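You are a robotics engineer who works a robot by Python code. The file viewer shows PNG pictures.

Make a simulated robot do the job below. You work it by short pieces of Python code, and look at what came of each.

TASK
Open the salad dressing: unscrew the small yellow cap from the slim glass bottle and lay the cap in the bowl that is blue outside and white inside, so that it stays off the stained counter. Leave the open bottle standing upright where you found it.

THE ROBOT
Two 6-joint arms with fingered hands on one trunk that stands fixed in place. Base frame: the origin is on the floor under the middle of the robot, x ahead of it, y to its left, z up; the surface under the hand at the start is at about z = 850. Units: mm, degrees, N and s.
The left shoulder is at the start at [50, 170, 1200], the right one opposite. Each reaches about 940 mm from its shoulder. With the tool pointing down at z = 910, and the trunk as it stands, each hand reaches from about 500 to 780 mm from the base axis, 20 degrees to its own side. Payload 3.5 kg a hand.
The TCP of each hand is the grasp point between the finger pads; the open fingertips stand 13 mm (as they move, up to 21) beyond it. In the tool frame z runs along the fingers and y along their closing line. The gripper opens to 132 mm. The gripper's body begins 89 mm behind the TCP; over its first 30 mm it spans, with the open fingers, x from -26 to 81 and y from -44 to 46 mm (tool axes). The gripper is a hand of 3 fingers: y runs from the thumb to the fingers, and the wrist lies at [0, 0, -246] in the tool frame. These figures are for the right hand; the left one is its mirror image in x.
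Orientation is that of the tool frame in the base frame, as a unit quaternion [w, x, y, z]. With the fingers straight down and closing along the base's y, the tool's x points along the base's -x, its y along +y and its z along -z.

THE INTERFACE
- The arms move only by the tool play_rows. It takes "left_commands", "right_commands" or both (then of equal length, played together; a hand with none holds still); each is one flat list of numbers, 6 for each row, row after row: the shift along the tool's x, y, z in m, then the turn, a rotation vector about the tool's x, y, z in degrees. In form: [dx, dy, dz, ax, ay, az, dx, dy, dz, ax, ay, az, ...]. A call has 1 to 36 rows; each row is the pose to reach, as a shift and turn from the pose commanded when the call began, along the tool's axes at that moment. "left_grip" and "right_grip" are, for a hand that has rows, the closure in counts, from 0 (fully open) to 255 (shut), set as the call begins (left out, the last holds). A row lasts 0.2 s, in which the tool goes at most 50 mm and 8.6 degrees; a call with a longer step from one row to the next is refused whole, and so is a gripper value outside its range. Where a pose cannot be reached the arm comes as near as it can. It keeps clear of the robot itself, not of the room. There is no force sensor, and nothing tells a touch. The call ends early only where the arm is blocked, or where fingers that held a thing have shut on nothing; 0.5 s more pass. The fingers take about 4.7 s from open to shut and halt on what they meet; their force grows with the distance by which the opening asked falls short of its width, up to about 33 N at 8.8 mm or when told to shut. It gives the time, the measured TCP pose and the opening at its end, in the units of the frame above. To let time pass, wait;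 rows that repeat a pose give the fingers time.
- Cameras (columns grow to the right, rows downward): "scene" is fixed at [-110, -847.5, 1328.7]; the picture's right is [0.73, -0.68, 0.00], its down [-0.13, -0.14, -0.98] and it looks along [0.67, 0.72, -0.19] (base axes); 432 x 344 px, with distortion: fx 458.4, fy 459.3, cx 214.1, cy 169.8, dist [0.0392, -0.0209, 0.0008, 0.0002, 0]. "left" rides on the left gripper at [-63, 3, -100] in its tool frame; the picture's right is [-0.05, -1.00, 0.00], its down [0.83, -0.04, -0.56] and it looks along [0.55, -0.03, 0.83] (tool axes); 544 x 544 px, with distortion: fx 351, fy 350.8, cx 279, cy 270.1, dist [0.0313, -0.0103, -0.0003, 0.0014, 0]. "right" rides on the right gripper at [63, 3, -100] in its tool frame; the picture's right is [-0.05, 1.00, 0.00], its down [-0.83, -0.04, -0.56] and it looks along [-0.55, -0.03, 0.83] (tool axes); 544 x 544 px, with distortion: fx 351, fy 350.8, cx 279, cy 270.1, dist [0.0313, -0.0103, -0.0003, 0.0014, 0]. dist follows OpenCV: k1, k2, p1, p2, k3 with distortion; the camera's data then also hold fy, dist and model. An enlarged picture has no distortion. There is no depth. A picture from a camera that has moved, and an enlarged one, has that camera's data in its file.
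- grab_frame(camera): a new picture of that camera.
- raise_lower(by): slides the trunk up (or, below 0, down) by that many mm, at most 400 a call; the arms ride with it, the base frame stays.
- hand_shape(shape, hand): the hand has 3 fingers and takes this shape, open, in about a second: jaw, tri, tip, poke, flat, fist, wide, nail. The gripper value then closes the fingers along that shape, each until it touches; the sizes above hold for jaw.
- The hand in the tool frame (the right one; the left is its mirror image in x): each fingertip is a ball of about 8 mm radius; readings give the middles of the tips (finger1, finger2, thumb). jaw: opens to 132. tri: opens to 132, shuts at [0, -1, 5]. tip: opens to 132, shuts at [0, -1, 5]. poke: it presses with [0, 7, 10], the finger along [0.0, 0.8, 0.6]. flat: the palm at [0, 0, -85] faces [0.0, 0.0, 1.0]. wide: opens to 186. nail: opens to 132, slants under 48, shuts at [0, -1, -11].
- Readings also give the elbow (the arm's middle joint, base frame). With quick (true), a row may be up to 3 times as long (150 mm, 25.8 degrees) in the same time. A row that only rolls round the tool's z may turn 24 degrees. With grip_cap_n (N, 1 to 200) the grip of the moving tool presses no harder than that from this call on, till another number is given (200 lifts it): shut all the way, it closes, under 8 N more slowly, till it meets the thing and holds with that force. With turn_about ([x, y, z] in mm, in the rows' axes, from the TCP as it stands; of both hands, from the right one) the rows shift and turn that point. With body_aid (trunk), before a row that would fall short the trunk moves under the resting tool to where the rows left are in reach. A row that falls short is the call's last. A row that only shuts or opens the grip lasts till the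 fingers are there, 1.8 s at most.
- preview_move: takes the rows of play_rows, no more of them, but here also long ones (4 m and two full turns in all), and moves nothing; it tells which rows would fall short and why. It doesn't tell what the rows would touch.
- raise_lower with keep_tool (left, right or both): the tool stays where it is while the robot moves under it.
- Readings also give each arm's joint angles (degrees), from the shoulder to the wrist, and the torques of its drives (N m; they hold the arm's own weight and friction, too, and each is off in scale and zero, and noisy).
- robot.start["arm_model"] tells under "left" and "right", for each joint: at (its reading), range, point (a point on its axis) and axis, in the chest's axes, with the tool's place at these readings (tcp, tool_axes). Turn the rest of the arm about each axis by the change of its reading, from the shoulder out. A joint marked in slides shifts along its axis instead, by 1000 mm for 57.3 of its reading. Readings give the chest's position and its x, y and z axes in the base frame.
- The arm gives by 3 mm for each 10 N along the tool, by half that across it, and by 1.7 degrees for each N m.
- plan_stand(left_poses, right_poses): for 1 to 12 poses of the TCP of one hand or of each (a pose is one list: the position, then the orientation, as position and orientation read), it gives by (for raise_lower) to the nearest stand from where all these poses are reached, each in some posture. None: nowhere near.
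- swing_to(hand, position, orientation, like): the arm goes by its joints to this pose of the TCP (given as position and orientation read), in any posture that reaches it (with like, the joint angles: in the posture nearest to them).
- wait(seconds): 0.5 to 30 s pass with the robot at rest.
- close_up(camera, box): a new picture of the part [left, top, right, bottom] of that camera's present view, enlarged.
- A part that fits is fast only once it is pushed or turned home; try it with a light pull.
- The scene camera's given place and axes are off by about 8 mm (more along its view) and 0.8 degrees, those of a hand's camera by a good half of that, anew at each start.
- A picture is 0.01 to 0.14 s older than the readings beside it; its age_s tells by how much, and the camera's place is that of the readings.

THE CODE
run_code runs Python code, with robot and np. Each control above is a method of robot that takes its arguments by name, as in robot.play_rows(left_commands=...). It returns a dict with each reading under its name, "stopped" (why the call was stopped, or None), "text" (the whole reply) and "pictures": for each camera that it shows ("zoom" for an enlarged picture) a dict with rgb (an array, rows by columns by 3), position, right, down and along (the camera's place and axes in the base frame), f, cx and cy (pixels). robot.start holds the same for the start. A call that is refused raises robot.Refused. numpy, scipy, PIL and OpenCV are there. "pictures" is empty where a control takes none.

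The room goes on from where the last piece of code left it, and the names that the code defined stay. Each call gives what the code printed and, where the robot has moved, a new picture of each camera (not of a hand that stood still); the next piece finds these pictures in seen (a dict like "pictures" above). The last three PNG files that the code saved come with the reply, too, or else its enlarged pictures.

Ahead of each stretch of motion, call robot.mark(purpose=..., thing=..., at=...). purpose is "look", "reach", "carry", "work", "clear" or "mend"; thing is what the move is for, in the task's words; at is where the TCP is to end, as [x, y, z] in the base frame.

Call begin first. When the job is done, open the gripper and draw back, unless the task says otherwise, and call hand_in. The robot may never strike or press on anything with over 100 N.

Request:
begin()

```text
The code runs in /workdir/runs/start0.
clock: 0.0
left_position: [650.0, 156.5, 1231.8]
left_orientation: [0.001, 0.0, 1.0, 0.0]
left_finger_gap: 131.9
left_shape: jaw
left_fingertips: [[-11.8, 73.8, 4.9], [11.6, 74.0, 5.1], [0.3, -75.7, 3.7]]
left_joint angles: [-1.2, 114.9, 0.0, 13.8, 0.0, -114.9, 91.2]
left_joint torques: [-0.03, 13.58, -0.1, 9.54, 0.04, 0.08, -0.08]
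left_elbow: [556.0, 158.5, 1436.9]
right_position: [578.8, -336.6, 1205.5]
right_orientation: [0.0, 0.0, 1.0, 0.0]
right_finger_gap: 132.0
right_shape: jaw
right_fingertips: [[12.1, 74.4, 4.7], [-12.7, 73.9, 4.6], [1.1, -75.1, 4.1]]
right_joint angles: [17.6, 114.5, 0.0, 10.8, 0.0, -114.5, -107.6]
right_joint torques: [0.11, 12.17, -1.41, 11.08, 0.16, -0.03, -0.1]
right_elbow: [490.7, -311.6, 1406.4]
trunk travel left (down, up): [-685.0, 25.0]
chest position: [1.4, -1.0, 1199.5]
chest axes: [[1.0, 0.0, -0.0003], [0.0, 1.0, 0.0002], [0.0003, -0.0002, 1.0]]
at 0 s; pictures: scene, right, left
```

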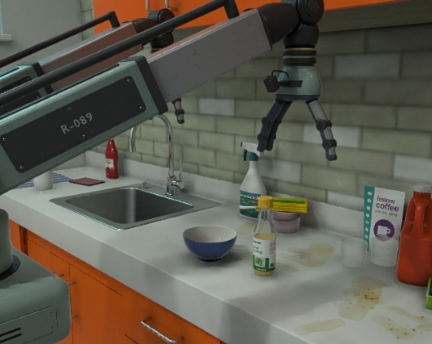

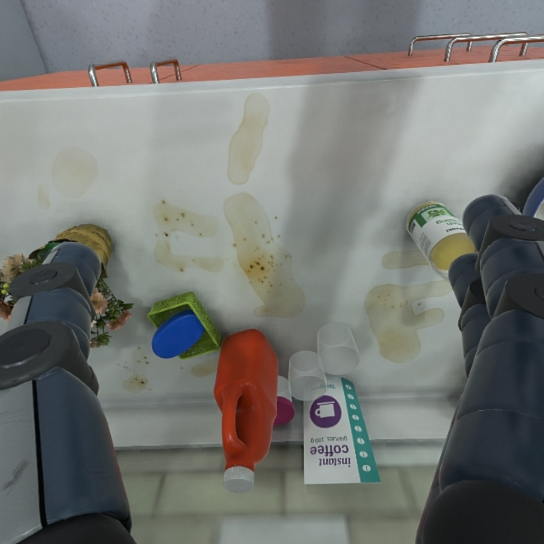

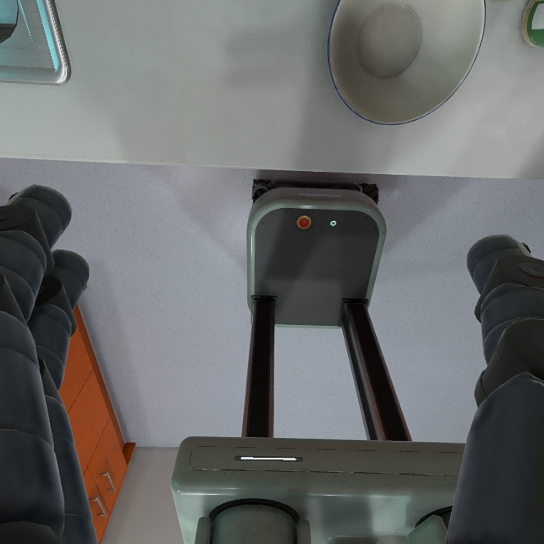

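```python
import json
s=robot.start
print(s.keys())
for k,v in s['pictures'].items():
    print(k,{a:(b if a!='rgb' else b.shape) for a,b in v.items()})
print(json.dumps(s['arm_model'],default=str))
from PIL import Image
z1=robot.close_up(camera='scene',box=[170,170,314,290])
z2=robot.close_up(camera='right',box=[380,170,544,334])
z3=robot.close_up(camera='left',box=[310,0,544,234])
print(z1['text'])
```

```text
dict_keys(['stopped', 'text', 'clock', 'left_position', 'left_orientation', 'left_finger_gap', 'left_shape', 'left_fingertips', 'left_joint angles', 'left_joint torques', 'left_elbow', 'right_position', 'right_orientation', 'right_finger_gap', 'right_shape', 'right_fingertips', 'right_joint angles', 'right_joint torques', 'right_elbow', 'trunk travel left (down, up)', 'chest position', 'chest axes', 'pictures', 'arm_model'])
scene {'position': array([-110. , -847.5, 1328.7]), 'right': array([ 0.734 , -0.6791,  0.    ]), 'down': array([-0.1276, -0.1379, -0.9822]), 'along': array([ 0.667 ,  0.721 , -0.1879]), 'f': 458.4, 'cx': 214.1, 'cy': 169.8, 'fy': 459.3, 'dist': array([ 0.0392, -0.0209,  0.0008,  0.0002,  0.    ]), 'model': 'radial', 'age_s': 0.05, 'rgb': (344, 432, 3)}
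right {'position': array([ 516.4, -335.1, 1305. ]), 'right': array([ 5.190e-02,  9.986e-01, -7.000e-04]), 'down': array([ 0.8306, -0.0428,  0.5552]), 'along': array([ 0.5543, -0.0294, -0.8318]), 'f': 351.0, 'cx': 279.0, 'cy': 270.1, 'fy': 350.8, 'dist': array([ 0.0313, -0.0103, -0.0003,  0.0014,  0.    ]), 'model': 'radial', 'age_s': 0.03, 'rgb': (544, 544, 3)}
left {'position': array([ 712.4,  160.1, 1330.1]), 'right': array([ 0.0517, -0.9986, -0.0017]), 'down': array([-0.8305, -0.0439,  0.5553]), 'along': array([-0.5546, -0.0272, -0.8316]), 'f': 351.0, 'cx': 279.0, 'cy': 270.1, 'fy': 350.8, 'dist': array([ 0.0313, -0.0103, -0.0003,  0.0014,  0.    ]), 'model': 'radial', 'age_s': 0.034, 'rgb': (544, 544, 3)}
{"left": {"at": [-1.23, 114.91, 0.01, 13.78, 0.0, -114.91, 91.23], "range": [[-107.0, 107.0], [38.0, 138.0], [0.0, 0.0], [0.0, 16.0], [-164.0, 164.0], [-115.0, 115.0], [-172.0, 172.0]], "point": [[49.7, 170.2, -129.3], [49.7, 170.2, 0.7], [321.7, 164.4, 127.1], [557.8, 159.3, 236.9], [557.8, 159.3, 236.9], [648.5, 157.4, 279.0], [648.5, 157.4, 214.0]], "axis": [[-0.0003, 0.0002, 1.0], [-0.0215, -0.9998, 0.0002], [0.0, 0.0, 0.0], [0.9066, -0.0195, 0.4215], [-0.9066, 0.0195, -0.4215], [-0.0215, -0.9998, 0.0001], [-0.0003, 0.0002, 1.0]], "slides": [false, false, false, true, false, false, false], "tcp": [648.5, 157.4, 32.7], "tool_axes": [[-1.0, 0.0, -0.0003], [0.0, 1.0, -0.0002], [0.0003, -0.0002, -1.0]]}, "right": {"at": [17.58, 114.45, 0.0, 10.82, 0.0, -114.45, -107.57], "range": [[-107.0, 107.0], [38.0, 138.0], [0.0, 0.0], [0.0, 16.0], [-164.0, 164.0], [-115.0, 115.0], [-172.0, 172.0]], "point": [[49.7, -169.8, -129.2], [49.7, -169.8, 0.8], [310.0, -252.2, 125.0], [491.3, -309.6, 211.6], [491.3, -309.6, 211.6], [578.0, -337.1, 253.0], [578.0, -337.1, 188.0]], "axis":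 [[0.0003, -0.0002, -1.0], [-0.302, -0.9533, 0.0001], [0.0, 0.0, 0.0], [0.8677, -0.2748, 0.4142], [0.8677, -0.2748, 0.4142], [-0.302, -0.9533, 0.0002], [0.0003, -0.0003, -1.0]], "slides": [false, false, false, true, false, false, false], "tcp": [578.1, -337.1, 6.6], "tool_axes": [[-1.0, 0.0001, -0.0003], [0.0001, 1.0, -0.0003], [0.0003, -0.0003, -1.0]]}}
2.87 times; it has an f, cx and cy of its own
at 0 s; pictures: 002_zoom.png, 003_zoom.png, 004_zoom.png
```

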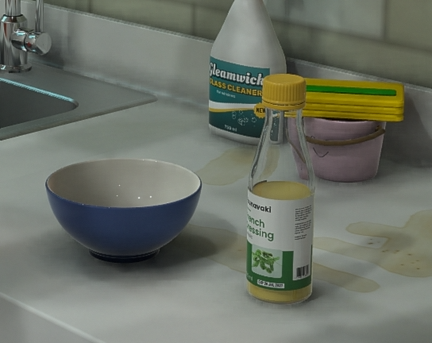

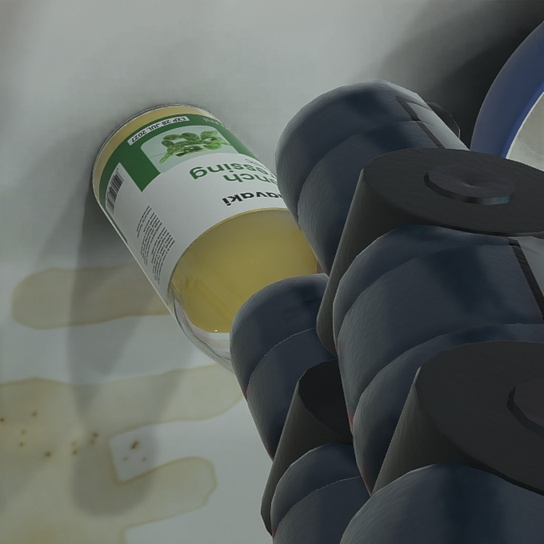

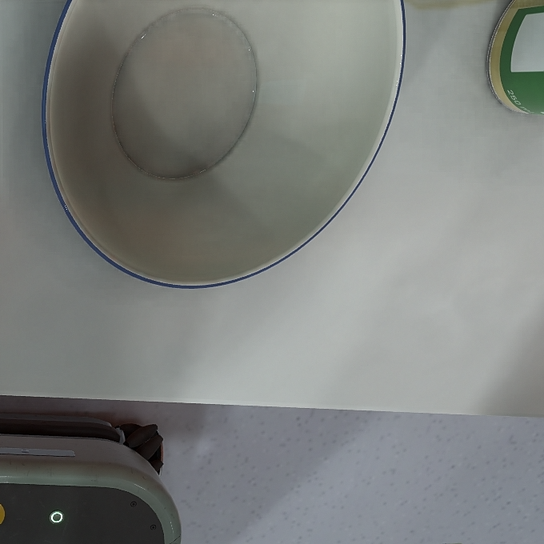

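```python
import cv2
from scipy.spatial.transform import Rotation as Rot
def ray(p,u,v):
    if 'dist' in p and p.get('dist') is not None:
        K=np.array([[p['f'],0,p['cx']],[0,p.get('fy',p['f']),p['cy']],[0,0,1]])
        x,y=cv2.undistortPoints(np.array([[[u,v]]],float),K,np.array(p['dist'],float))[0,0]
    else:
        x=(u-p['cx'])/p['f'];y=(v-p['cy'])/p.get('fy',p['f'])
    d=np.array(p['along'])+x*np.array(p['right'])+y*np.array(p['down'])
    return np.array(p['position'],float),d/np.linalg.norm(d)
def onz(p,u,v,z):
    o,d=ray(p,u,v);return o+d*(z-o[2])/d[2]
def proj(p,X):
    X=np.atleast_2d(X)-p['position']
    c=np.stack([X@p['right'],X@p['down'],X@p['along']],1)
    K=np.array([[p['f'],0,p['cx']],[0,p.get('fy',p['f']),p['cy']],[0,0,1]])
    dist=np.array(p['dist'],float) if p.get('dist') is not None else np.zeros(5)
    return cv2.projectPoints(c,np.zeros(3),np.zeros(3),K,dist)[0][:,0]
def tri(rays):
    A=np.zeros((3,3));b=np.zeros(3)
    for o,d in rays:
        M=np.eye(3)-np.outer(d,d);A+=M;b+=M@o
    X=np.linalg.solve(A,b)
    return X,[np.linalg.norm(np.cross(X-o,d)) for o,d in rays]
Z1,Z2,Z3=[z['pictures']['zoom'] for z in (z1,z2,z3)]
print({a:b for a,b in Z1.items() if a!='rgb'})
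P0=s['pictures']
for z in (845,850,855):
    print(z,'bottle front bottom',onz(Z1,279,305,z),'L',onz(Z1,247,291,z),'R',onz(Z1,311,293,z))
    print('  right cam',onz(Z2,95,185,z),onz(Z2,120,122,z),onz(Z2,165,103,z),onz(Z2,215,114,z))
    print('  left cam',onz(Z3,487,68,z),onz(Z3,530,114,z),onz(Z3,508,8,z))
    print('  bowl bottom',onz(Z1,123,262,z), onz(Z3,185,94,z+8))
    print('  edge',onz(P0['left'],0,157,z),onz(P0['left'],543,180,z),onz(P0['right'],0,91,z),onz(P0['right'],543,59,z))
zs=robot.close_up(camera='scene',box=[228,190,304,284])
ZS=zs['pictures']['zoom']
Image.fromarray(P0['scene']['rgb']).resize((1296,1032),Image.LANCZOS).save('a.png')
Image.fromarray(ZS['rgb']).resize((ZS['rgb'].shape[1]*3,ZS['rgb'].shape[0]*3),Image.LANCZOS).save('b.png')
print(ZS['rgb'].shape)
```

```text
{'position': array([-110. , -847.5, 1328.7]), 'right': array([ 0.734 , -0.6791,  0.    ]), 'down': array([-0.1276, -0.1379, -0.9822]), 'along': array([ 0.667 ,  0.721 , -0.1879]), 'f': 1317.4, 'cx': 136.0, 'cy': -0.6, 'age_s': 0.05}
845 bottle front bottom [ 724.2863424  -131.62736868  845.        ] L [726.11243581 -91.75645435 845.        ] R [ 765.2165009  -134.00348681  845.        ]
  right cam [ 755.65531105 -162.50669279  845.        ] [ 726.43447856 -156.37351412  845.        ] [ 718.79451884 -138.967698    845.        ] [ 724.84869602 -117.09012052  845.        ]
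  left cam [ 729.10538625 -109.16614537  845.        ] [ 711.6351319  -138.57821649  845.        ] [ 752.46418942 -109.08299579  845.        ]
  bowl bottom [689.67293998  35.24025738 845.        ] [711.06183905  36.74311371 853.        ]
  edge [552.6117654  531.04407073 845.        ] [ 559.36737811 -215.58484924  845.        ] [ 556.65897993 -662.26784306  845.        ] [557.51837463 -45.60075724 845.        ]
850 bottle front bottom [ 715.66233638 -139.02733386  850.        ] L [717.46955349 -99.5685646  850.        ] R [ 756.16940041 -141.37889009  850.        ]
  right cam [ 753.05470984 -164.382707    850.        ] [ 724.15149509 -158.31619331  850.        ] [ 716.59457842 -141.09957085  850.        ] [ 722.58294933 -119.45979312  850.        ]
  left cam [ 728.93320128 -106.39077797  850.        ] [ 711.64301551 -135.49969436  850.        ] [ 752.05124168 -106.30848542  850.        ]
  bowl bottom [681.40673221  26.11538394 850.        ] [711.07586296  38.03589181 858.        ]
  edge [554.25872721 527.22069338 850.        ] [ 560.94470879 -211.71260796  850.        ] [ 556.22138233 -658.71167085  850.        ] [557.07143577 -48.74748814 850.        ]
855 bottle front bottom [ 707.03833036 -146.42729904  855.        ] L [ 708.82667117 -107.38067485  855.        ] R [ 747.12229993 -148.75429337  855.        ]
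  right cam [ 750.45410864 -166.25872121  855.        ] [ 721.86851163 -160.2588725   855.        ] [ 714.394638   -143.23144369  855.        ] [ 720.31720263 -121.82946572  855.        ]
  left cam [ 728.7610163  -103.61541057  855.        ] [ 711.65089912 -132.42117224  855.        ] [ 751.63829394 -103.53397505  855.        ]
  bowl bottom [673.14052443  16.99051049 855.        ] [711.08988686  39.32866991 863.        ]
  edge [555.90568902 523.39731603 855.        ] [ 562.52203946 -207.84036667  855.        ] [ 555.78378472 -655.15549864  855.        ] [556.62449692 -51.89421904 855.        ]
(343, 432, 3)
at 0 s; pictures: a.png, b.png
```

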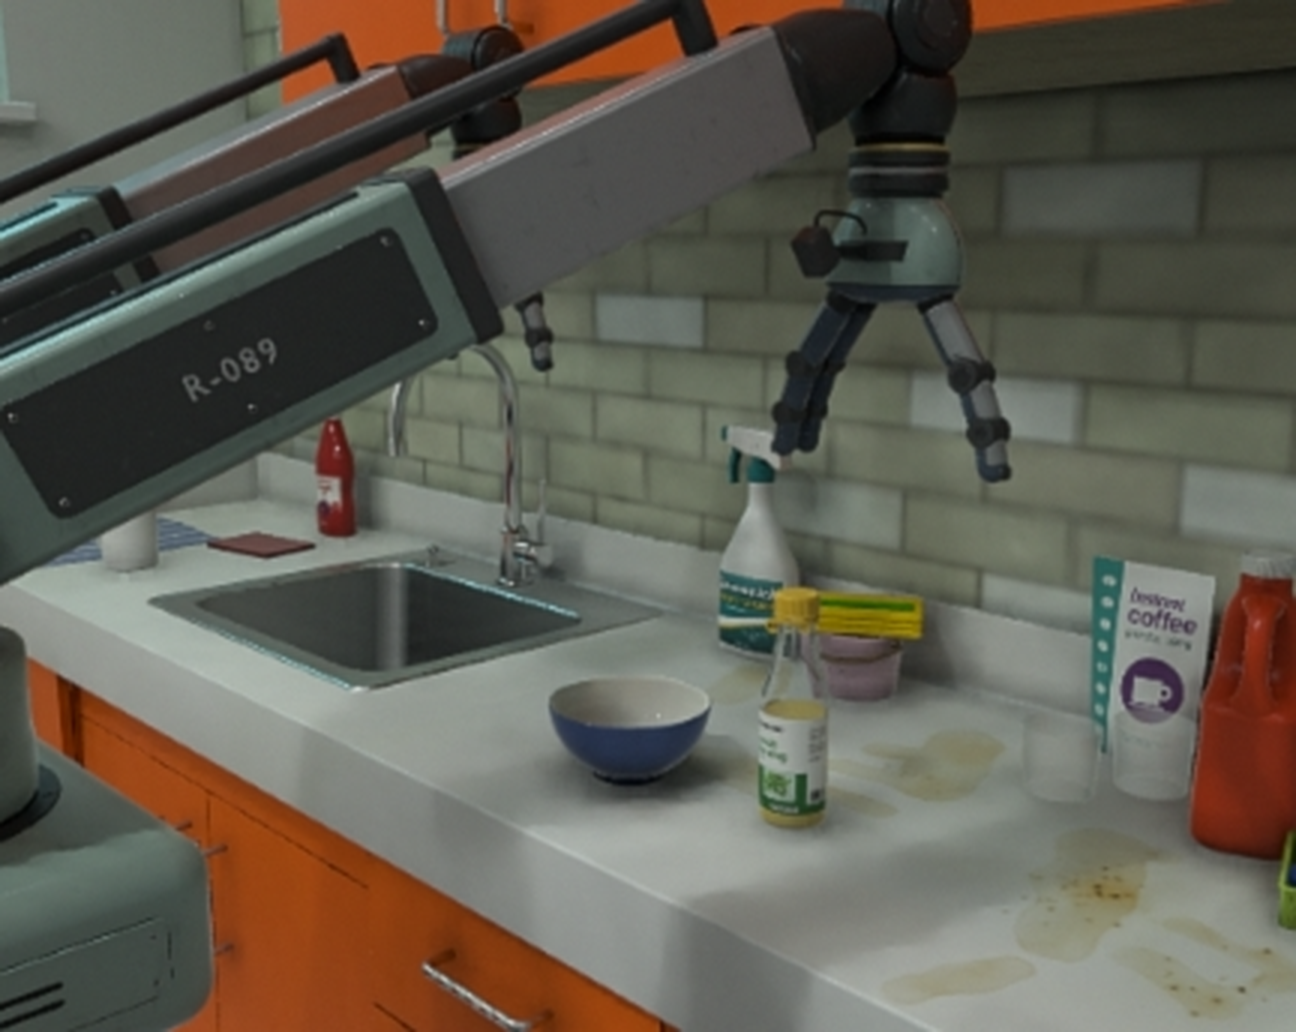

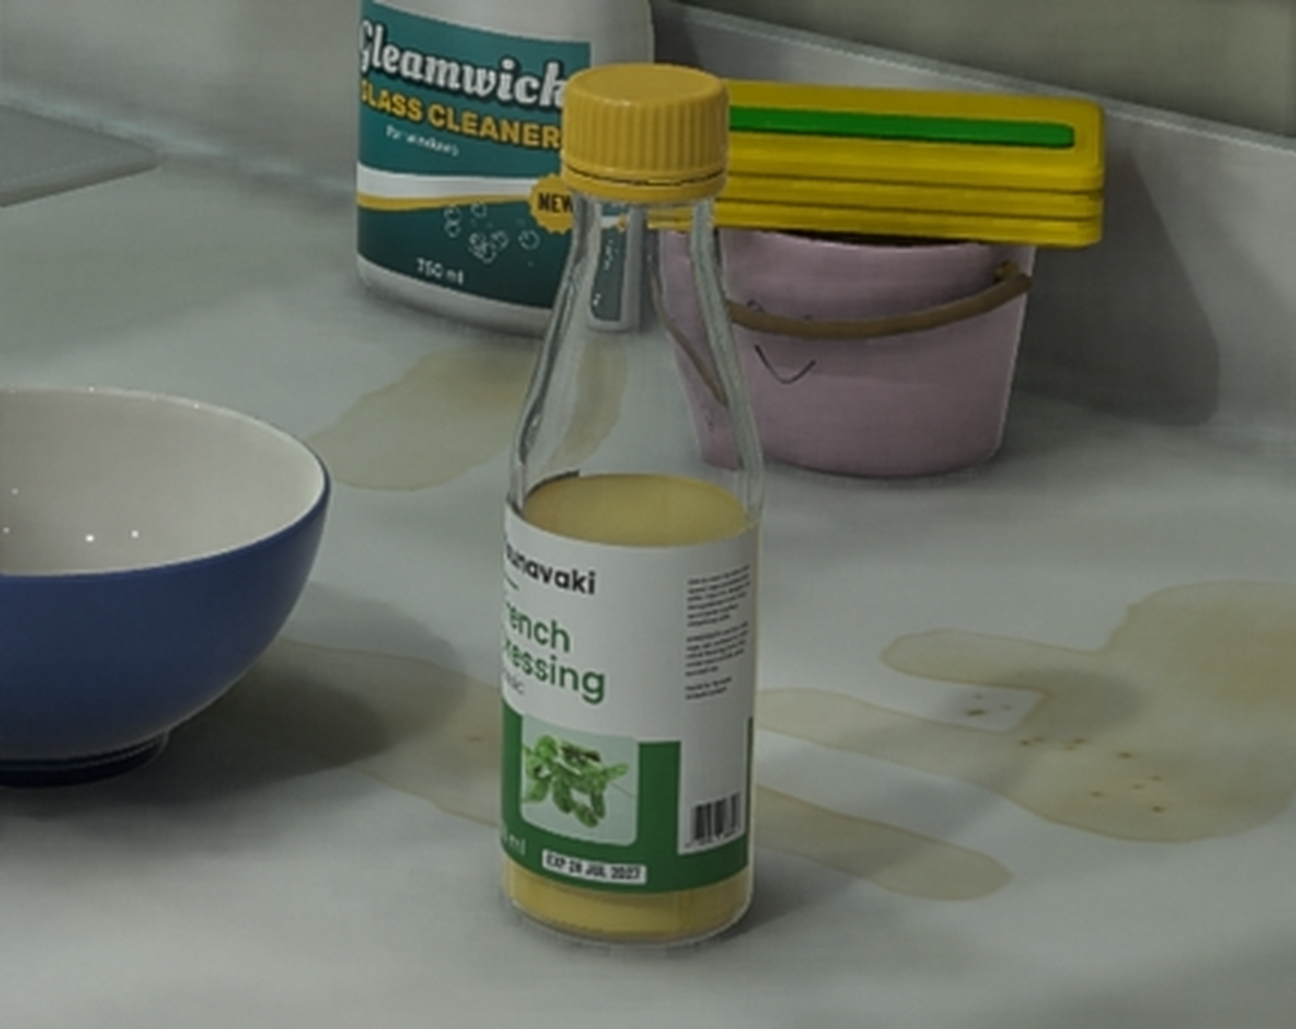

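```python
B=np.array([742.,-135.])
def onaxis(p,u,v,B):
    o,d=ray(p,u,v);t=((B-o[:2])@d[:2])/(d[:2]@d[:2]);X=o+t*d
    n=np.array([d[1],-d[0]])/np.linalg.norm(d[:2])
    return round(X[2],1),round((X[:2]-B)@n,1)
for n,(u,v) in dict(topL=(566,88),topR=(727,90),capbotL=(563,160),capbotR=(726,166),ringL=(562,178),ringR=(724,183),shL=(508,480),shR=(764,490),labL=(505,505),labR=(762,515),botL=(503,895),botR=(752,905)).items():
    print(n,onaxis(ZS,(u+.5)/3-.5,(v+.5)/3-.5,B))
from scipy.optimize import least_squares
ptsL=[(67,0),(41,110),(62,205),(120,268),(190,288),(280,261),(360,182),(400,90),(405,10)]
ptsS=[(45,183),(70,164),(120,158),(175,165),(201,183),(180,200),(123,207),(70,201)]
def f(x):
    r=[]
    for u,v in ptsL: r.append(np.linalg.norm(onz(Z3,u,v,x[2])[:2]-x[:2])-x[3])
    for u,v in ptsS: r.append(0.3*(np.linalg.norm(onz(Z1,u,v,x[2])[:2]-x[:2])-x[3]))
    return r
o=least_squares(f,[711,38,915,72]);print(o.x,np.round(o.fun,1))
for x in (738,742,746,750):
    print(x,robot.plan_stand(right_poses=[[x,-135,1040,0,0,1,0]])['text'])
print(robot.plan_stand(left_poses=[[742,-135,1040,0,0,1,0]])['text'])
print(robot.plan_stand(right_poses=[[742,-135,1040,0,0,1,0],[742,-135,1070,0,0,1,0]])['text'])
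print(robot.plan_stand(right_poses=[[711,38,880,0,0,1,0]])['text'])
zt=robot.close_up(camera='scene',box=[200,0,432,185])
```

```text
topL (np.float64(1046.5), np.float64(-31.9))
topR (np.float64(1047.0), np.float64(4.2))
capbotL (np.float64(1029.7), np.float64(-32.2))
capbotR (np.float64(1029.4), np.float64(4.4))
ringL (np.float64(1025.5), np.float64(-32.4))
ringR (np.float64(1025.4), np.float64(4.0))
shL (np.float64(953.7), np.float64(-43.4))
shR (np.float64(953.4), np.float64(14.8))
labL (np.float64(947.7), np.float64(-44.0))
labR (np.float64(947.4), np.float64(14.5))
botL (np.float64(852.6), np.float64(-43.0))
botR (np.float64(852.6), np.float64(14.6))
[709.18150626  39.76583234 920.47165061  73.78732039] [ 0.7 -0.  -1.  -1.4 -0.5 -0.2  0.1  0.9  1.   3.6  2.8 -0.1 -3.1 -3.1
 -1.7 -0.1  2.5]
738 by: None
742 by: None
746 by: None
750 by: None
by: None
by: None
by: None
at 0 s; pictures: scene, 013_zoom.png
```

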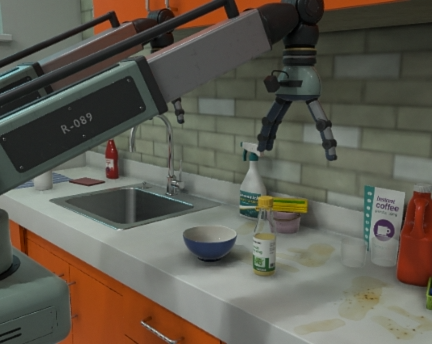

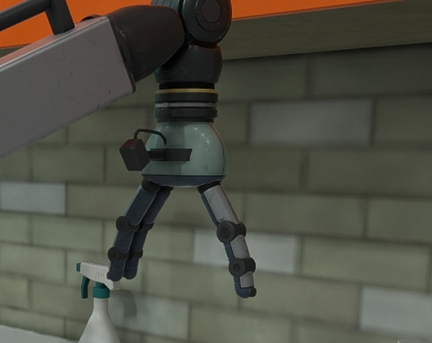

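```python
for x in (660,690,700,710,720,725,730,735):
    print(x,robot.plan_stand(right_poses=[[x,-135,1040,0,0,1,0]])['text'],robot.plan_stand(left_poses=[[x,-135,1040,0,0,1,0]])['text'])
def q2R(q): return Rot.from_quat([q[1],q[2],q[3],q[0]])
def R2q(R):
    q=R.as_quat();return [float(q[3]),float(q[0]),float(q[1]),float(q[2])]
def rel(p0,R0,p,R):
    return list(R0.inv().apply(np.array(p)-p0)/1000)+list((R0.inv()*R).as_rotvec(degrees=True))
pR=np.array(s['right_position']);RR=q2R(s['right_orientation'])
pL=np.array(s['left_position']);RL=q2R(s['left_orientation'])
for x in (720,730,735,742):
    print(x,robot.preview_move(right_commands=rel(pR,RR,[x,-135,1040],RR))['text'])
```

```text
660 by: 0.0 by: None
690 by: 0.0 by: None
700 by: 0.0 by: None
710 by: None by: None
720 by: None by: None
725 by: None by: None
730 by: None by: None
735 by: None by: None
720 every row is in reach
right fingertips at the last pose, as now bent (base frame): [[708.0, -62.0, 1035.0], [732.0, -62.0, 1035.0], [720.0, -211.0, 1036.0]]
730 every row is in reach
right fingertips at the last pose, as now bent (base frame): [[718.0, -62.0, 1035.0], [742.0, -62.0, 1035.0], [730.0, -211.0, 1036.0]]
735 every row is in reach
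right fingertips at the last pose, as now bent (base frame): [[723.0, -62.0, 1035.0], [747.0, -62.0, 1035.0], [735.0, -211.0, 1036.0]]
742 every row is in reach
right fingertips at the last pose, as now bent (base frame): [[730.0, -62.0, 1035.0], [754.0, -62.0, 1035.0], [742.0, -211.0, 1036.0]]
at 0 s; pictures: scene
```

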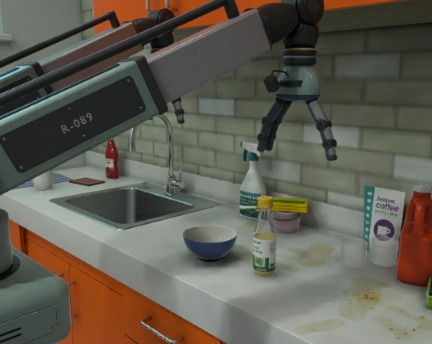

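```python
for x,z in ((745,1040),(748,1040),(752,1040),(760,1040),(742,1060),(742,1075),(742,1090),(735,1100),(730,1120)):
    print(x,z,robot.preview_move(right_commands=rel(pR,RR,[x,-135,z],RR))['text'].split('right fingertips')[0])
for p in ([709,40,885],[700,35,885],[700,35,960]):
    print(p,robot.preview_move(right_commands=rel(pR,RR,p,RR))['text'].split('right fingertips')[0])
def sideR(yaw,pitch):
    z=np.array([np.cos(np.radians(pitch))*np.cos(np.radians(yaw)),np.cos(np.radians(pitch))*np.sin(np.radians(yaw)),-np.sin(np.radians(pitch))])
    y=np.array([-np.sin(np.radians(yaw)),np.cos(np.radians(yaw)),0]);x=np.cross(y,z)
    return Rot.from_matrix(np.stack([x,y,z],1))
for yaw,pitch in ((0,0),(-10,0),(0,10),(-10,10)):
    r=robot.preview_move(left_commands=rel(pL,RL,[755,-135,920],sideR(yaw,pitch)));print(yaw,pitch,r['text'])
print(r.keys())
```

```text
745 1040 right hand would fall short: row 1 (row 1: joint 3 at its end (1 is at the shoulder); short by 6.0 mm and 0.0 degrees; no clear posture reaches the last pose from here; it does with the tool turned by [0.0, -15.0, 0.0] degrees about the base axes; with body_aid the robot looks for a place from which the rows are in reach)

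748 1040 right hand would fall short: row 1 (row 1: joint 3 at its end (1 is at the shoulder); short by 12.0 mm and 0.0 degrees; no clear posture reaches the last pose from here; it does with the tool turned by [0.0, -15.0, 0.0] degrees about the base axes; with body_aid the robot looks for a place from which the rows are in reach)

752 1040 right hand would fall short: row 1 (row 1: joint 3 at its end (1 is at the shoulder); short by 20.0 mm and 0.0 degrees; no clear posture reaches the last pose from here; it does with the tool turned by [0.0, -15.0, 0.0] degrees about the base axes; with body_aid the robot looks for a place from which the rows are in reach)

760 1040 right hand would fall short: row 1 (row 1: joint 3 at its end (1 is at the shoulder); short by 35.0 mm and 0.0 degrees; no clear posture reaches the last pose from here; it does with the tool turned by [21.0, -21.0, 0.0] degrees about the base axes; with body_aid the robot looks for a place from which the rows are in reach)

742 1060 right hand would fall short: row 1 (row 1: joint 3 at its end (1 is at the shoulder); short by 5.0 mm and 0.0 degrees; no clear posture reaches the last pose from here; it does with the tool turned by [0.0, -15.0, 0.0] degrees about the base axes; with body_aid the robot looks for a place from which the rows are in reach)

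742 1075 right hand would fall short: row 1 (row 1: joint 3 at its end (1 is at the shoulder); short by 10.0 mm and 0.0 degrees; no clear posture reaches the last pose from here; it does with the tool turned by [0.0, -15.0, 0.0] degrees about the base axes; with body_aid the robot looks for a place from which the rows are in reach)

742 1090 right hand would fall short: row 1 (row 1: joint 3 at its end (1 is at the shoulder); short by 13.0 mm and 0.0 degrees; no clear posture reaches the last pose from here; it does with the tool turned by [0.0, -15.0, 0.0] degrees about the base axes; with body_aid the robot looks for a place from which the rows are in reach)

735 1100 right hand would fall short: row 1 (row 1: joint 3 at its end (1 is at the shoulder); short by 6.0 mm and 0.0 degrees; no clear posture reaches the last pose from here; it does with the tool turned by [0.0, -15.0, 0.0] degrees about the base axes; with body_aid the robot looks for a place from which the rows are in reach)

730 1120 right hand would fall short: row 1 (row 1: joint 3 at its end (1 is at the shoulder); short by 5.0 mm and 0.0 degrees; no clear posture reaches the last pose from here; it does with the tool turned by [0.0, -15.0, 0.0] degrees about the base axes; with body_aid the robot looks for a place from which the rows are in reach)

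[709, 40, 885] every row is in reach

[700, 35, 885] every row is in reach

[700, 35, 960] every row is in reach

0 0 left hand would fall short: row 1 (row 1: joint 6 at its end (1 is at the shoulder); short by 95.0 mm and 19.0 degrees; another posture of the arm reaches the last pose; with body_aid the robot looks for a place from which the rows are in reach)
left fingertips at the last pose, as now bent (base frame): [[758.0, -60.0, 932.0], [758.0, -60.0, 908.0], [757.0, -209.0, 920.0]]
-10 0 left hand would fall short: row 1 (row 1: joint 6 at its end (1 is at the shoulder); short by 89.0 mm and 18.0 degrees; another posture of the arm reaches the last pose; with body_aid the robot looks for a place from which the rows are in reach)
left fingertips at the last pose, as now bent (base frame): [[771.0, -62.0, 932.0], [771.0, -62.0, 908.0], [744.0, -209.0, 920.0]]
0 10 left hand would fall short: row 1 (row 1: joint 6 at its end (1 is at the shoulder); short by 61.0 mm and 12.0 degrees; another posture of the arm reaches the last pose; with body_aid the robot looks for a place from which the rows are in reach)
left fingertips at the last pose, as now bent (base frame): [[760.0, -60.0, 931.0], [756.0, -60.0, 907.0], [757.0, -209.0, 919.0]]
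-10 10 left hand would fall short: row 1 (row 1: joint 6 at its end (1 is at the shoulder); short by 53.0 mm and 10.0 degrees; another posture of the arm reaches the last pose; with body_aid the robot looks for a place from which the rows are in reach)
left fingertips at the last pose, as now bent (base frame): [[773.0, -63.0, 931.0], [769.0, -62.0, 907.0], [744.0, -209.0, 919.0]]
dict_keys(['stopped', 'text', 'left hand would fall short', 'left fingertips at the last pose, as now bent (base frame)', 'pictures'])
at 0 s; pictures: scene
```

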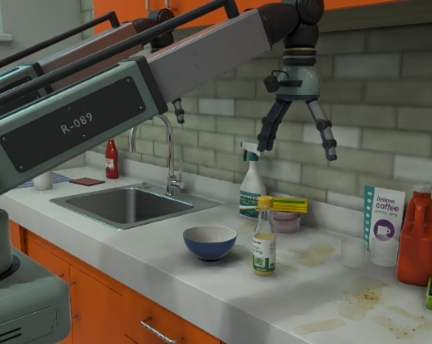

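```python
AM=s['arm_model']
def fk(h,q,chest):
    m=AM[h];R=Rot.identity();t=np.zeros(3)
    for i in range(7):
        a=np.array(m['axis'][i]);d=q[i]-m['at'][i]
        if np.linalg.norm(a)<.5: continue
        a=a/np.linalg.norm(a)
        if m['slides'][i]: t=t+R.apply(a*d*1000/57.3)
        else:
            p=np.array(m['point'][i]);Ri=Rot.from_rotvec(a*d,degrees=True)
            t=t+R.apply(p-Ri.apply(p));R=R*Ri
    return R.apply(m['tcp'])+t+chest, R*Rot.from_matrix(np.array(m['tool_axes']).T)
def ik(h,p,R,q0,chest):
    idx=[0,1,3,4,5,6]
    def f(x):
        q=np.zeros(7);q[idx]=x;pp,RR_=fk(h,q,chest)
        return np.r_[pp-p,(RR_*R.inv()).as_rotvec()*300]
    o=least_squares(f,np.array(q0,float)[idx]);q=np.zeros(7);q[idx]=o.x;return q
np.set_printoptions(precision=1,suppress=True,linewidth=150)
ch=np.array(s['chest position'])+[0,0,25]
qL0=np.array(s['left_joint angles'])
for yaw,pitch in ((0,0),(-10,0),(-20,0),(10,0)):
    R=sideR(yaw,pitch);z=R.apply([0,0,1]);g=np.array([742,-135,925])+6*z
    print(yaw,pitch,ik('left',g,R,[-30,60,0,10,-30,40,60],ch),ik('left',g-100*z+[0,0,25],R,[-30,60,0,10,-30,40,60],ch))
print(ik('right',[742,-135,1042],RR,s['right_joint angles'],ch))
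zf=robot.close_up(camera='scene',box=[250,85,350,165])
Image.fromarray(zf['pictures']['zoom']['rgb']).resize((1296,1029),Image.LANCZOS).save('a.png')
```

```text
0 0 [-34.   61.1   0.   11.5  54.4  43.5  44.6] [-40.9  59.3   0.    6.9  59.6  49.5  42.1]
-10 0 [-30.   60.2   0.   10.6  36.3  35.4  59.1] [-34.6  57.5   0.    5.3  40.4  39.9  56.8]
-20 0 [-25.5  59.8   0.   10.1  10.9  30.7  80.6] [-26.8  56.5   0.    4.5  12.3  34.1  79.8]
10 0 [-37.3  62.3   0.   12.9  66.8  53.1  35.6] [-45.6  61.6   0.    9.1  72.   60.2  33.2]
[ -3.   95.2   0.   15.7   0.  -95.2 -87. ]
at 0 s; pictures: a.png
```

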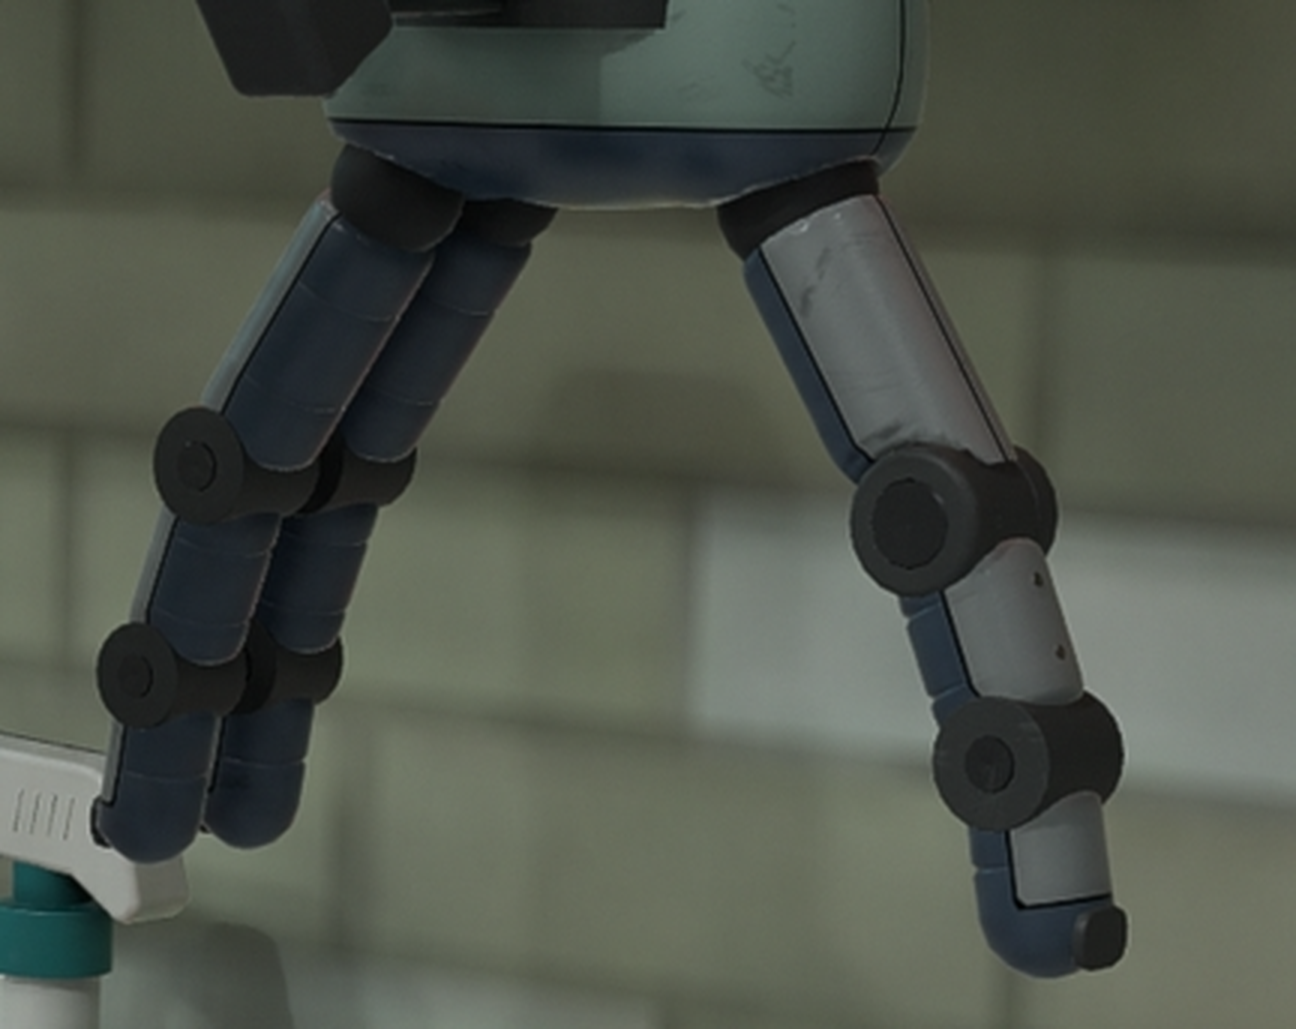

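```python
RLg=sideR(-8,0);zL=RLg.apply([0,0,1]);gL=np.array([742,-135,925])+6*zL
preL=gL-105*zL+[0,0,55]
qL1=ik('left',preL,RLg,[-35,60,0,6,40,40,56],ch);print(preL,qL1)
print('plain joint swing')
for t in np.linspace(0,1,11):
    q=qL0+(qL1-qL0)*t;p,R=fk('left',q,ch);print(round(t,1),p,R.apply([0,0,1]),round(q[5]))
def sm(t): t=np.clip(t,0,1);return t*t*(3-2*t)
def trap(t,a=0.12):
    v=1/(1-a)
    return v*t*t/(2*a) if t<a else (1-v*(1-t)**2/(2*a) if t>1-a else v*(t-a/2))
def pathL(chest,N=36):
    q1=ik('left',preL,RLg,[-35,60,0,6,40,40,56],chest);out=[]
    for i in range(1,N+1):
        t=trap(i/N);q=qL0+(q1-qL0)*t
        q[3]=qL0[3]+(q1[3]-qL0[3])*sm(t/0.55)-2.0*np.sin(np.pi*t)**2
        w=sm((t-0.76)/0.3)/sm(0.24/0.3);q[4]=q1[4]*w;q[6]=qL0[6]+(q1[6]-qL0[6])*w
        out.append((q,)+fk('left',q,chest))
    return out
ch0=np.array(s['chest position'])
PL=pathL(ch0);pp,Rp=pL,RL
for q,p,R in PL:
    print(q,p,round(np.linalg.norm(p-pp)),round(np.degrees((R*Rp.inv()).magnitude()),1));pp,Rp=p,R
print(robot.preview_move(left_commands=sum([rel(pL,RL,p,R) for q,p,R in PL],[]))['text'])
```

```text
[ 644.  -121.2  980. ] [-36.3  60.5   0.    4.4  47.5  40.   50.1]
plain joint swing
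0.0 [ 650.3  156.7 1257.2] [ 0. -0. -1.] -115
0.1 [ 697.5   95.8 1198.3] [ 0.2 -0.1 -1. ] -99
0.2 [ 731.4   30.1 1149.4] [ 0.3 -0.2 -0.9] -84
0.3 [ 752.   -33.9 1110.5] [ 0.4 -0.3 -0.8] -68
0.4 [ 760.7  -90.4 1080.3] [ 0.6 -0.4 -0.7] -53
0.5 [ 759.4 -134.9 1057. ] [ 0.7 -0.5 -0.6] -37
0.6 [ 749.9 -164.2 1038.3] [ 0.7 -0.5 -0.5] -22
0.7 [ 733.4 -177.  1022. ] [ 0.8 -0.5 -0.3] -6
0.8 [ 710.5 -173.1 1006.8] [ 0.9 -0.4 -0.2] 9
0.9 [ 680.8 -153.8  992.5] [ 1.  -0.3 -0.1] 24
1.0 [ 644.  -121.2  980. ] [ 1.  -0.1  0. ] 40
[  -1.3  114.7    0.    13.8    0.  -114.3   91.2] [ 652.7  155.3 1230.3] 3 0.3
[  -1.7  114.1    0.    13.8    0.  -112.7   91.2] [ 659.7  151.1 1224.2] 10 1.2
[  -2.4  113.2    0.    13.7    0.  -109.9   91.2] [ 670.2  143.8 1213.8] 16 2.0
[  -3.3  111.9    0.    13.4    0.  -105.9   91.2] [ 682.5  133.4 1199. ] 22 2.7
[  -4.3  110.3    0.    12.9    0.  -101.2   91.2] [ 693.8  120.4 1180.6] 25 3.3
[ -5.5 108.6   0.   12.3   0.  -96.3  91.2] [ 701.5  107.2 1162.1] 24 3.4
[ -6.6 107.    0.   11.5   0.  -91.5  91.2] [ 705.8   94.  1144.1] 23 3.4
[ -7.7 105.3   0.   10.6   0.  -86.7  91.2] [ 707.    81.  1126.9] 22 3.4
[ -8.8 103.7   0.    9.6   0.  -81.8  91.2] [ 705.6   68.2 1110.9] 21 3.4
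[ -9.9 102.1   0.    8.5   0.  -77.   91.2] [ 702.2   55.8 1096.2] 20 3.4
[-11.  100.4   0.    7.5   0.  -72.2  91.2] [ 697.3   43.8 1083.1] 18 3.4
[-12.1  98.8   0.    6.4   0.  -67.3  91.2] [ 691.2   32.1 1071.6] 17 3.4
[-13.2  97.2   0.    5.4   0.  -62.5  91.2] [ 684.8   20.6 1061.8] 16 3.4
[-14.3  95.5   0.    4.5   0.  -57.7  91.2] [ 678.3    9.3 1053.8] 15 3.4
[-15.4  93.9   0.    3.7   0.  -52.8  91.2] [ 672.3   -2.1 1047.3] 14 3.4
[-16.5  92.2   0.    2.9   0.  -48.   91.2] [ 667.4  -13.6 1042.3] 13 3.4
[-17.6  90.6   0.    2.4   0.  -43.1  91.2] [ 663.9  -25.5 1038.6] 13 3.4
[-18.7  89.    0.    2.    0.  -38.3  91.2] [ 662.1  -38.  1036. ] 13 3.4
[-19.8  87.3   0.    1.8   0.  -33.5  91.2] [ 662.6  -51.5 1034. ] 14 3.4
[-21.   85.7   0.    1.8   0.  -28.6  91.2] [ 665.2  -65.9 1032.4] 15 3.4
[-22.1  84.1   0.    1.9   0.  -23.8  91.2] [ 667.6  -80.6 1031.1] 15 3.4
[-23.2  82.4   0.    2.1   0.  -19.   91.2] [ 669.2  -95.3 1030.1] 15 3.4
[-24.3  80.8   0.    2.2   0.  -14.1  91.2] [ 670.  -109.9 1029.2] 15 3.4
[-25.4  79.1   0.    2.4   0.   -9.3  91.2] [ 669.7 -124.3 1028.5] 14 3.4
[-26.5  77.5   0.    2.6   0.   -4.5  91.2] [ 668.3 -138.4 1027.9] 14 3.4
[-27.6  75.9   0.    2.8   0.    0.4  91.2] [ 665.8 -152.1 1027.4] 14 3.4
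[-28.7  74.2   0.    3.    1.    5.2  90.3] [ 662.  -164.8 1026.9] 13 3.3
[-29.8  72.6   0.    3.2   5.   10.   86.7] [ 658.3 -174.4 1026.5] 10 3.2
[-30.9  71.    0.    3.3  11.4  14.9  81.1] [ 655.7 -178.4 1025.2] 5 3.1
[-32.   69.3   0.    3.5  19.3  19.7  74.1] [ 654.5 -175.8 1022. ] 4 3.4
[-33.1  67.7   0.    3.6  27.9  24.5  66.4] [ 653.8 -166.9 1015.5] 11 4.1
[-34.2  66.1   0.    3.7  36.5  29.3  58.9] [ 652.4 -153.1 1005.3] 17 4.7
[-35.1  64.7   0.    3.7  43.   33.2  53.1] [ 649.9 -139.5  994.6] 17 4.2
[-35.8  63.8   0.    3.8  47.1  36.   49.5] [ 647.  -129.3  986.5] 13 3.0
[-36.1  63.2   0.    3.8  49.2  37.7  47.6] [ 644.8 -123.2  981.6] 8 1.8
[-36.3  63.    0.    3.8  49.9  38.3  47. ] [ 644.  -121.2  980. ] 3 0.6
every row is in reach
left fingertips at the last pose, as now bent (base frame): [[658.0, -48.0, 992.0], [658.0, -48.0, 968.0], [636.0, -195.0, 980.0]]
at 0 s; pictures: scene
```

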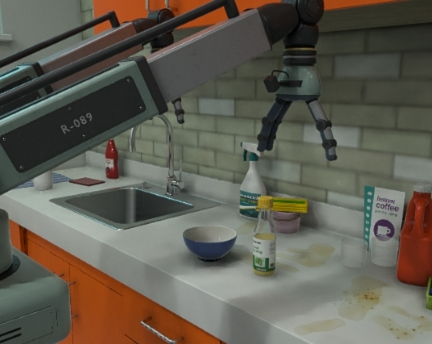

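```python
from scipy.interpolate import PchipInterpolator as Pch, CubicSpline
RLg=sideR(-10,0);zL=RLg.apply([0,0,1]);gL=np.array([742,-135,925])+6*zL
preL=gL-100*zL+[0,0,62]
def pathL(chest,q0,N=36):
    q1=ik('left',preL,RLg,[-35,60,0,6,40,40,56],chest);out=[]
    qm=np.array([-21,80,0,1.7,0,0,91.2])
    qa=np.array([-9.5,99,0,5.6,0,-60,91.2])
    qb=np.array([-23.3,76.8,0,1.8,1.5,8,90])
    sp=Pch([0,0.36,0.7,0.755,1],np.array([q0,qa,qm,qb,q1]))
    for i in range(1,N+1):
        q=sp(trap(i/N));out.append((q,)+fk('left',q,chest))
    return out
def pathR(p0,R0,p1,ang,N=36):
    return [(p0+(np.array(p1)-p0)*np.array([trap(i/N),trap(i/N),trap(i/N)**1.6]),Rot.from_euler('z',ang*trap(i/N),degrees=True)*R0) for i in range(1,N+1)]
PL=pathL(ch,qL0);PR=pathR(pR+[0,0,25],RR,[730,-135,1100],-252);pp,Rp=pL+[0,0,25],RL
for (q,p,R),(pr,Rr) in zip(PL,PR):
    tips=p+R.apply([[12,74,5],[-12,74,5],[0,-75,5]])
    cam=p+R.apply([-70,0,-100])
    print(q,p,round(np.linalg.norm(p-pp)),round(np.degrees((R*Rp.inv()).magnitude()),1),'axis d',round(np.linalg.norm(tips[:,:2]-B,axis=1).min()),'cam-right',round(np.linalg.norm(cam-pr)));pp,Rp=p,R
PL0=pathL(ch0,qL0);PR0=pathR(pR,RR,[730,-135,1100],-252)
print(robot.preview_move(left_commands=sum([rel(pL,RL,p,R) for q,p,R in PL0],[]),right_commands=sum([rel(pR,RR,p,R) for p,R in PR0],[]))['text'])
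```

```text
[  -1.3  114.8    0.    13.7    0.  -114.4   91.2] [ 650.9  156.  1255. ] 2 0.3 axis d 234 cam-right 527
[  -1.5  114.3    0.    13.4    0.  -112.8   91.2] [ 652.7  153.9 1248.5] 7 1.1 axis d 232 cam-right 521
[  -1.8  113.6    0.    12.9    0.  -110.3   91.2] [ 655.8  150.3 1237.8] 12 1.9 axis d 227 cam-right 511
[  -2.3  112.6    0.    12.2    0.  -106.6   91.2] [ 660.2  144.9 1223.5] 16 2.7 axis d 221 cam-right 497
[  -2.9  111.3    0.    11.3    0.  -102.    91.2] [ 665.5  138.  1207. ] 19 3.3 axis d 213 cam-right 481
[ -3.6 110.    0.   10.5   0.  -97.4  91.2] [ 670.9  130.5 1191.5] 18 3.4 axis d 204 cam-right 464
[ -4.3 108.7   0.    9.7   0.  -92.6  91.2] [ 676.2  122.5 1177.3] 17 3.4 axis d 195 cam-right 447
[ -5.  107.3   0.    9.    0.  -87.8  91.2] [ 681.5  114.  1164.2] 16 3.5 axis d 185 cam-right 430
[ -5.8 105.8   0.    8.3   0.  -83.   91.2] [ 686.7  105.2 1152.5] 16 3.5 axis d 176 cam-right 413
[ -6.5 104.4   0.    7.6   0.  -78.1  91.2] [ 691.7   95.8 1142. ] 15 3.6 axis d 165 cam-right 396
[ -7.3 102.9   0.    7.    0.  -73.1  91.2] [ 696.6   86.1 1132.8] 14 3.6 axis d 155 cam-right 379
[ -8.2 101.4   0.    6.4   0.  -68.   91.2] [ 701.3   75.9 1124.9] 14 3.6 axis d 144 cam-right 362
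[ -9.   99.9   0.    5.9   0.  -62.9  91.2] [ 705.8   65.4 1118.2] 13 3.7 axis d 133 cam-right 344
[ -9.9  98.3   0.    5.4   0.  -57.7  91.2] [ 710.    54.4 1112.6] 13 3.7 axis d 122 cam-right 327
[-10.8  96.7   0.    4.9   0.  -52.3  91.2] [ 713.3   43.  1108.2] 13 3.9 axis d 110 cam-right 309
[-11.7  95.    0.    4.4   0.  -46.7  91.2] [ 715.4   31.1 1104.9] 13 4.0 axis d 99 cam-right 291
[-12.7  93.3   0.    3.9   0.  -41.   91.2] [ 716.3   18.8 1102.7] 12 4.1 axis d 88 cam-right 274
[-13.8  91.5   0.    3.4   0.  -35.2  91.2] [ 715.9    6.3 1101.6] 13 4.2 axis d 78 cam-right 256
[-14.8  89.7   0.    3.    0.  -29.4  91.2] [ 714.3   -6.5 1101.4] 13 4.2 axis d 69 cam-right 240
[-15.9  87.9   0.    2.6   0.  -23.6  91.2] [ 711.5  -19.4 1101.9] 13 4.1 axis d 62 cam-right 224
[-17.1  86.1   0.    2.2   0.  -17.8  91.2] [ 707.8  -32.4 1102.9] 14 4.1 axis d 59 cam-right 209
[-18.2  84.3   0.    2.    0.  -12.2  91.2] [ 703.2  -45.4 1103.9] 14 3.9 axis d 60 cam-right 196
[-19.4  82.4   0.    1.8   0.   -6.8  91.2] [ 698.1  -58.6 1104.6] 14 3.8 axis d 64 cam-right 185
[-20.6  80.6   0.    1.7   0.   -1.7  91.2] [ 692.7  -71.9 1104.7] 14 3.5 axis d 71 cam-right 175
[-21.8  78.8   0.    1.7   0.3   3.2  91. ] [ 687.2  -85.7 1103.6] 15 3.3 axis d 81 cam-right 166
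[-23.2  76.9   0.    1.8   1.4   7.7  90.1] [ 680.9  -99.8 1100.3] 16 2.9 axis d 93 cam-right 160
[-24.6  75.    0.    1.9   3.2  11.9  88.6] [ 674.1 -112.5 1094.9] 15 2.4 axis d 94 cam-right 156
[-26.   73.1   0.    2.1   6.1  16.   86.1] [ 668.  -123.2 1088.3] 14 2.2 axis d 86 cam-right 155
[-27.4  71.1   0.    2.3  10.1  20.   82.6] [ 662.9 -131.  1080. ] 12 1.9 axis d 82 cam-right 157
[-28.8  69.1   0.    2.6  15.1  23.9  78.1] [ 659.  -135.5 1069.3] 12 1.9 axis d 82 cam-right 161
[-30.3  67.1   0.    2.9  21.2  27.6  72.8] [ 656.3 -136.3 1055.1] 14 2.3 axis d 85 cam-right 166
[-31.7  65.1   0.    3.3  28.1  31.1  66.6] [ 654.3 -133.4 1036.7] 19 3.0 axis d 92 cam-right 172
[-33.   63.4   0.    3.7  34.4  33.9  61. ] [ 652.6 -128.4 1017.6] 20 3.2 axis d 101 cam-right 178
[-33.8  62.1   0.    4.   39.3  35.7  56.6] [ 651.1 -123.4 1001.5] 17 2.8 axis d 109 cam-right 183
[-34.4  61.4   0.    4.1  42.4  36.8  53.9] [ 649.9 -119.9  990.8] 11 1.9 axis d 114 cam-right 186
[-34.6  61.1   0.    4.2  43.5  37.2  53. ] [ 649.4 -118.7  987. ] 4 0.7 axis d 116 cam-right 187
right hand would fall short: row 25, 26, 27, 28, 29, 30, 31, 32, 33, 34, 35, 36 (row 25: joint 6 at its end (1 is at the shoulder); short by 2.0 mm and 97.0 degrees; another posture of the arm reaches the last pose; with body_aid the robot looks for a place from which the rows are in reach)
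left fingertips at the last pose, as now bent (base frame): [[666.0, -46.0, 999.0], [666.0, -46.0, 975.0], [639.0, -193.0, 987.0]]
right fingertips at the last pose, as now bent (base frame): [[663.0, -170.0, 1095.0], [656.0, -147.0, 1095.0], [801.0, -113.0, 1096.0]]
at 0 s; pictures: scene
```

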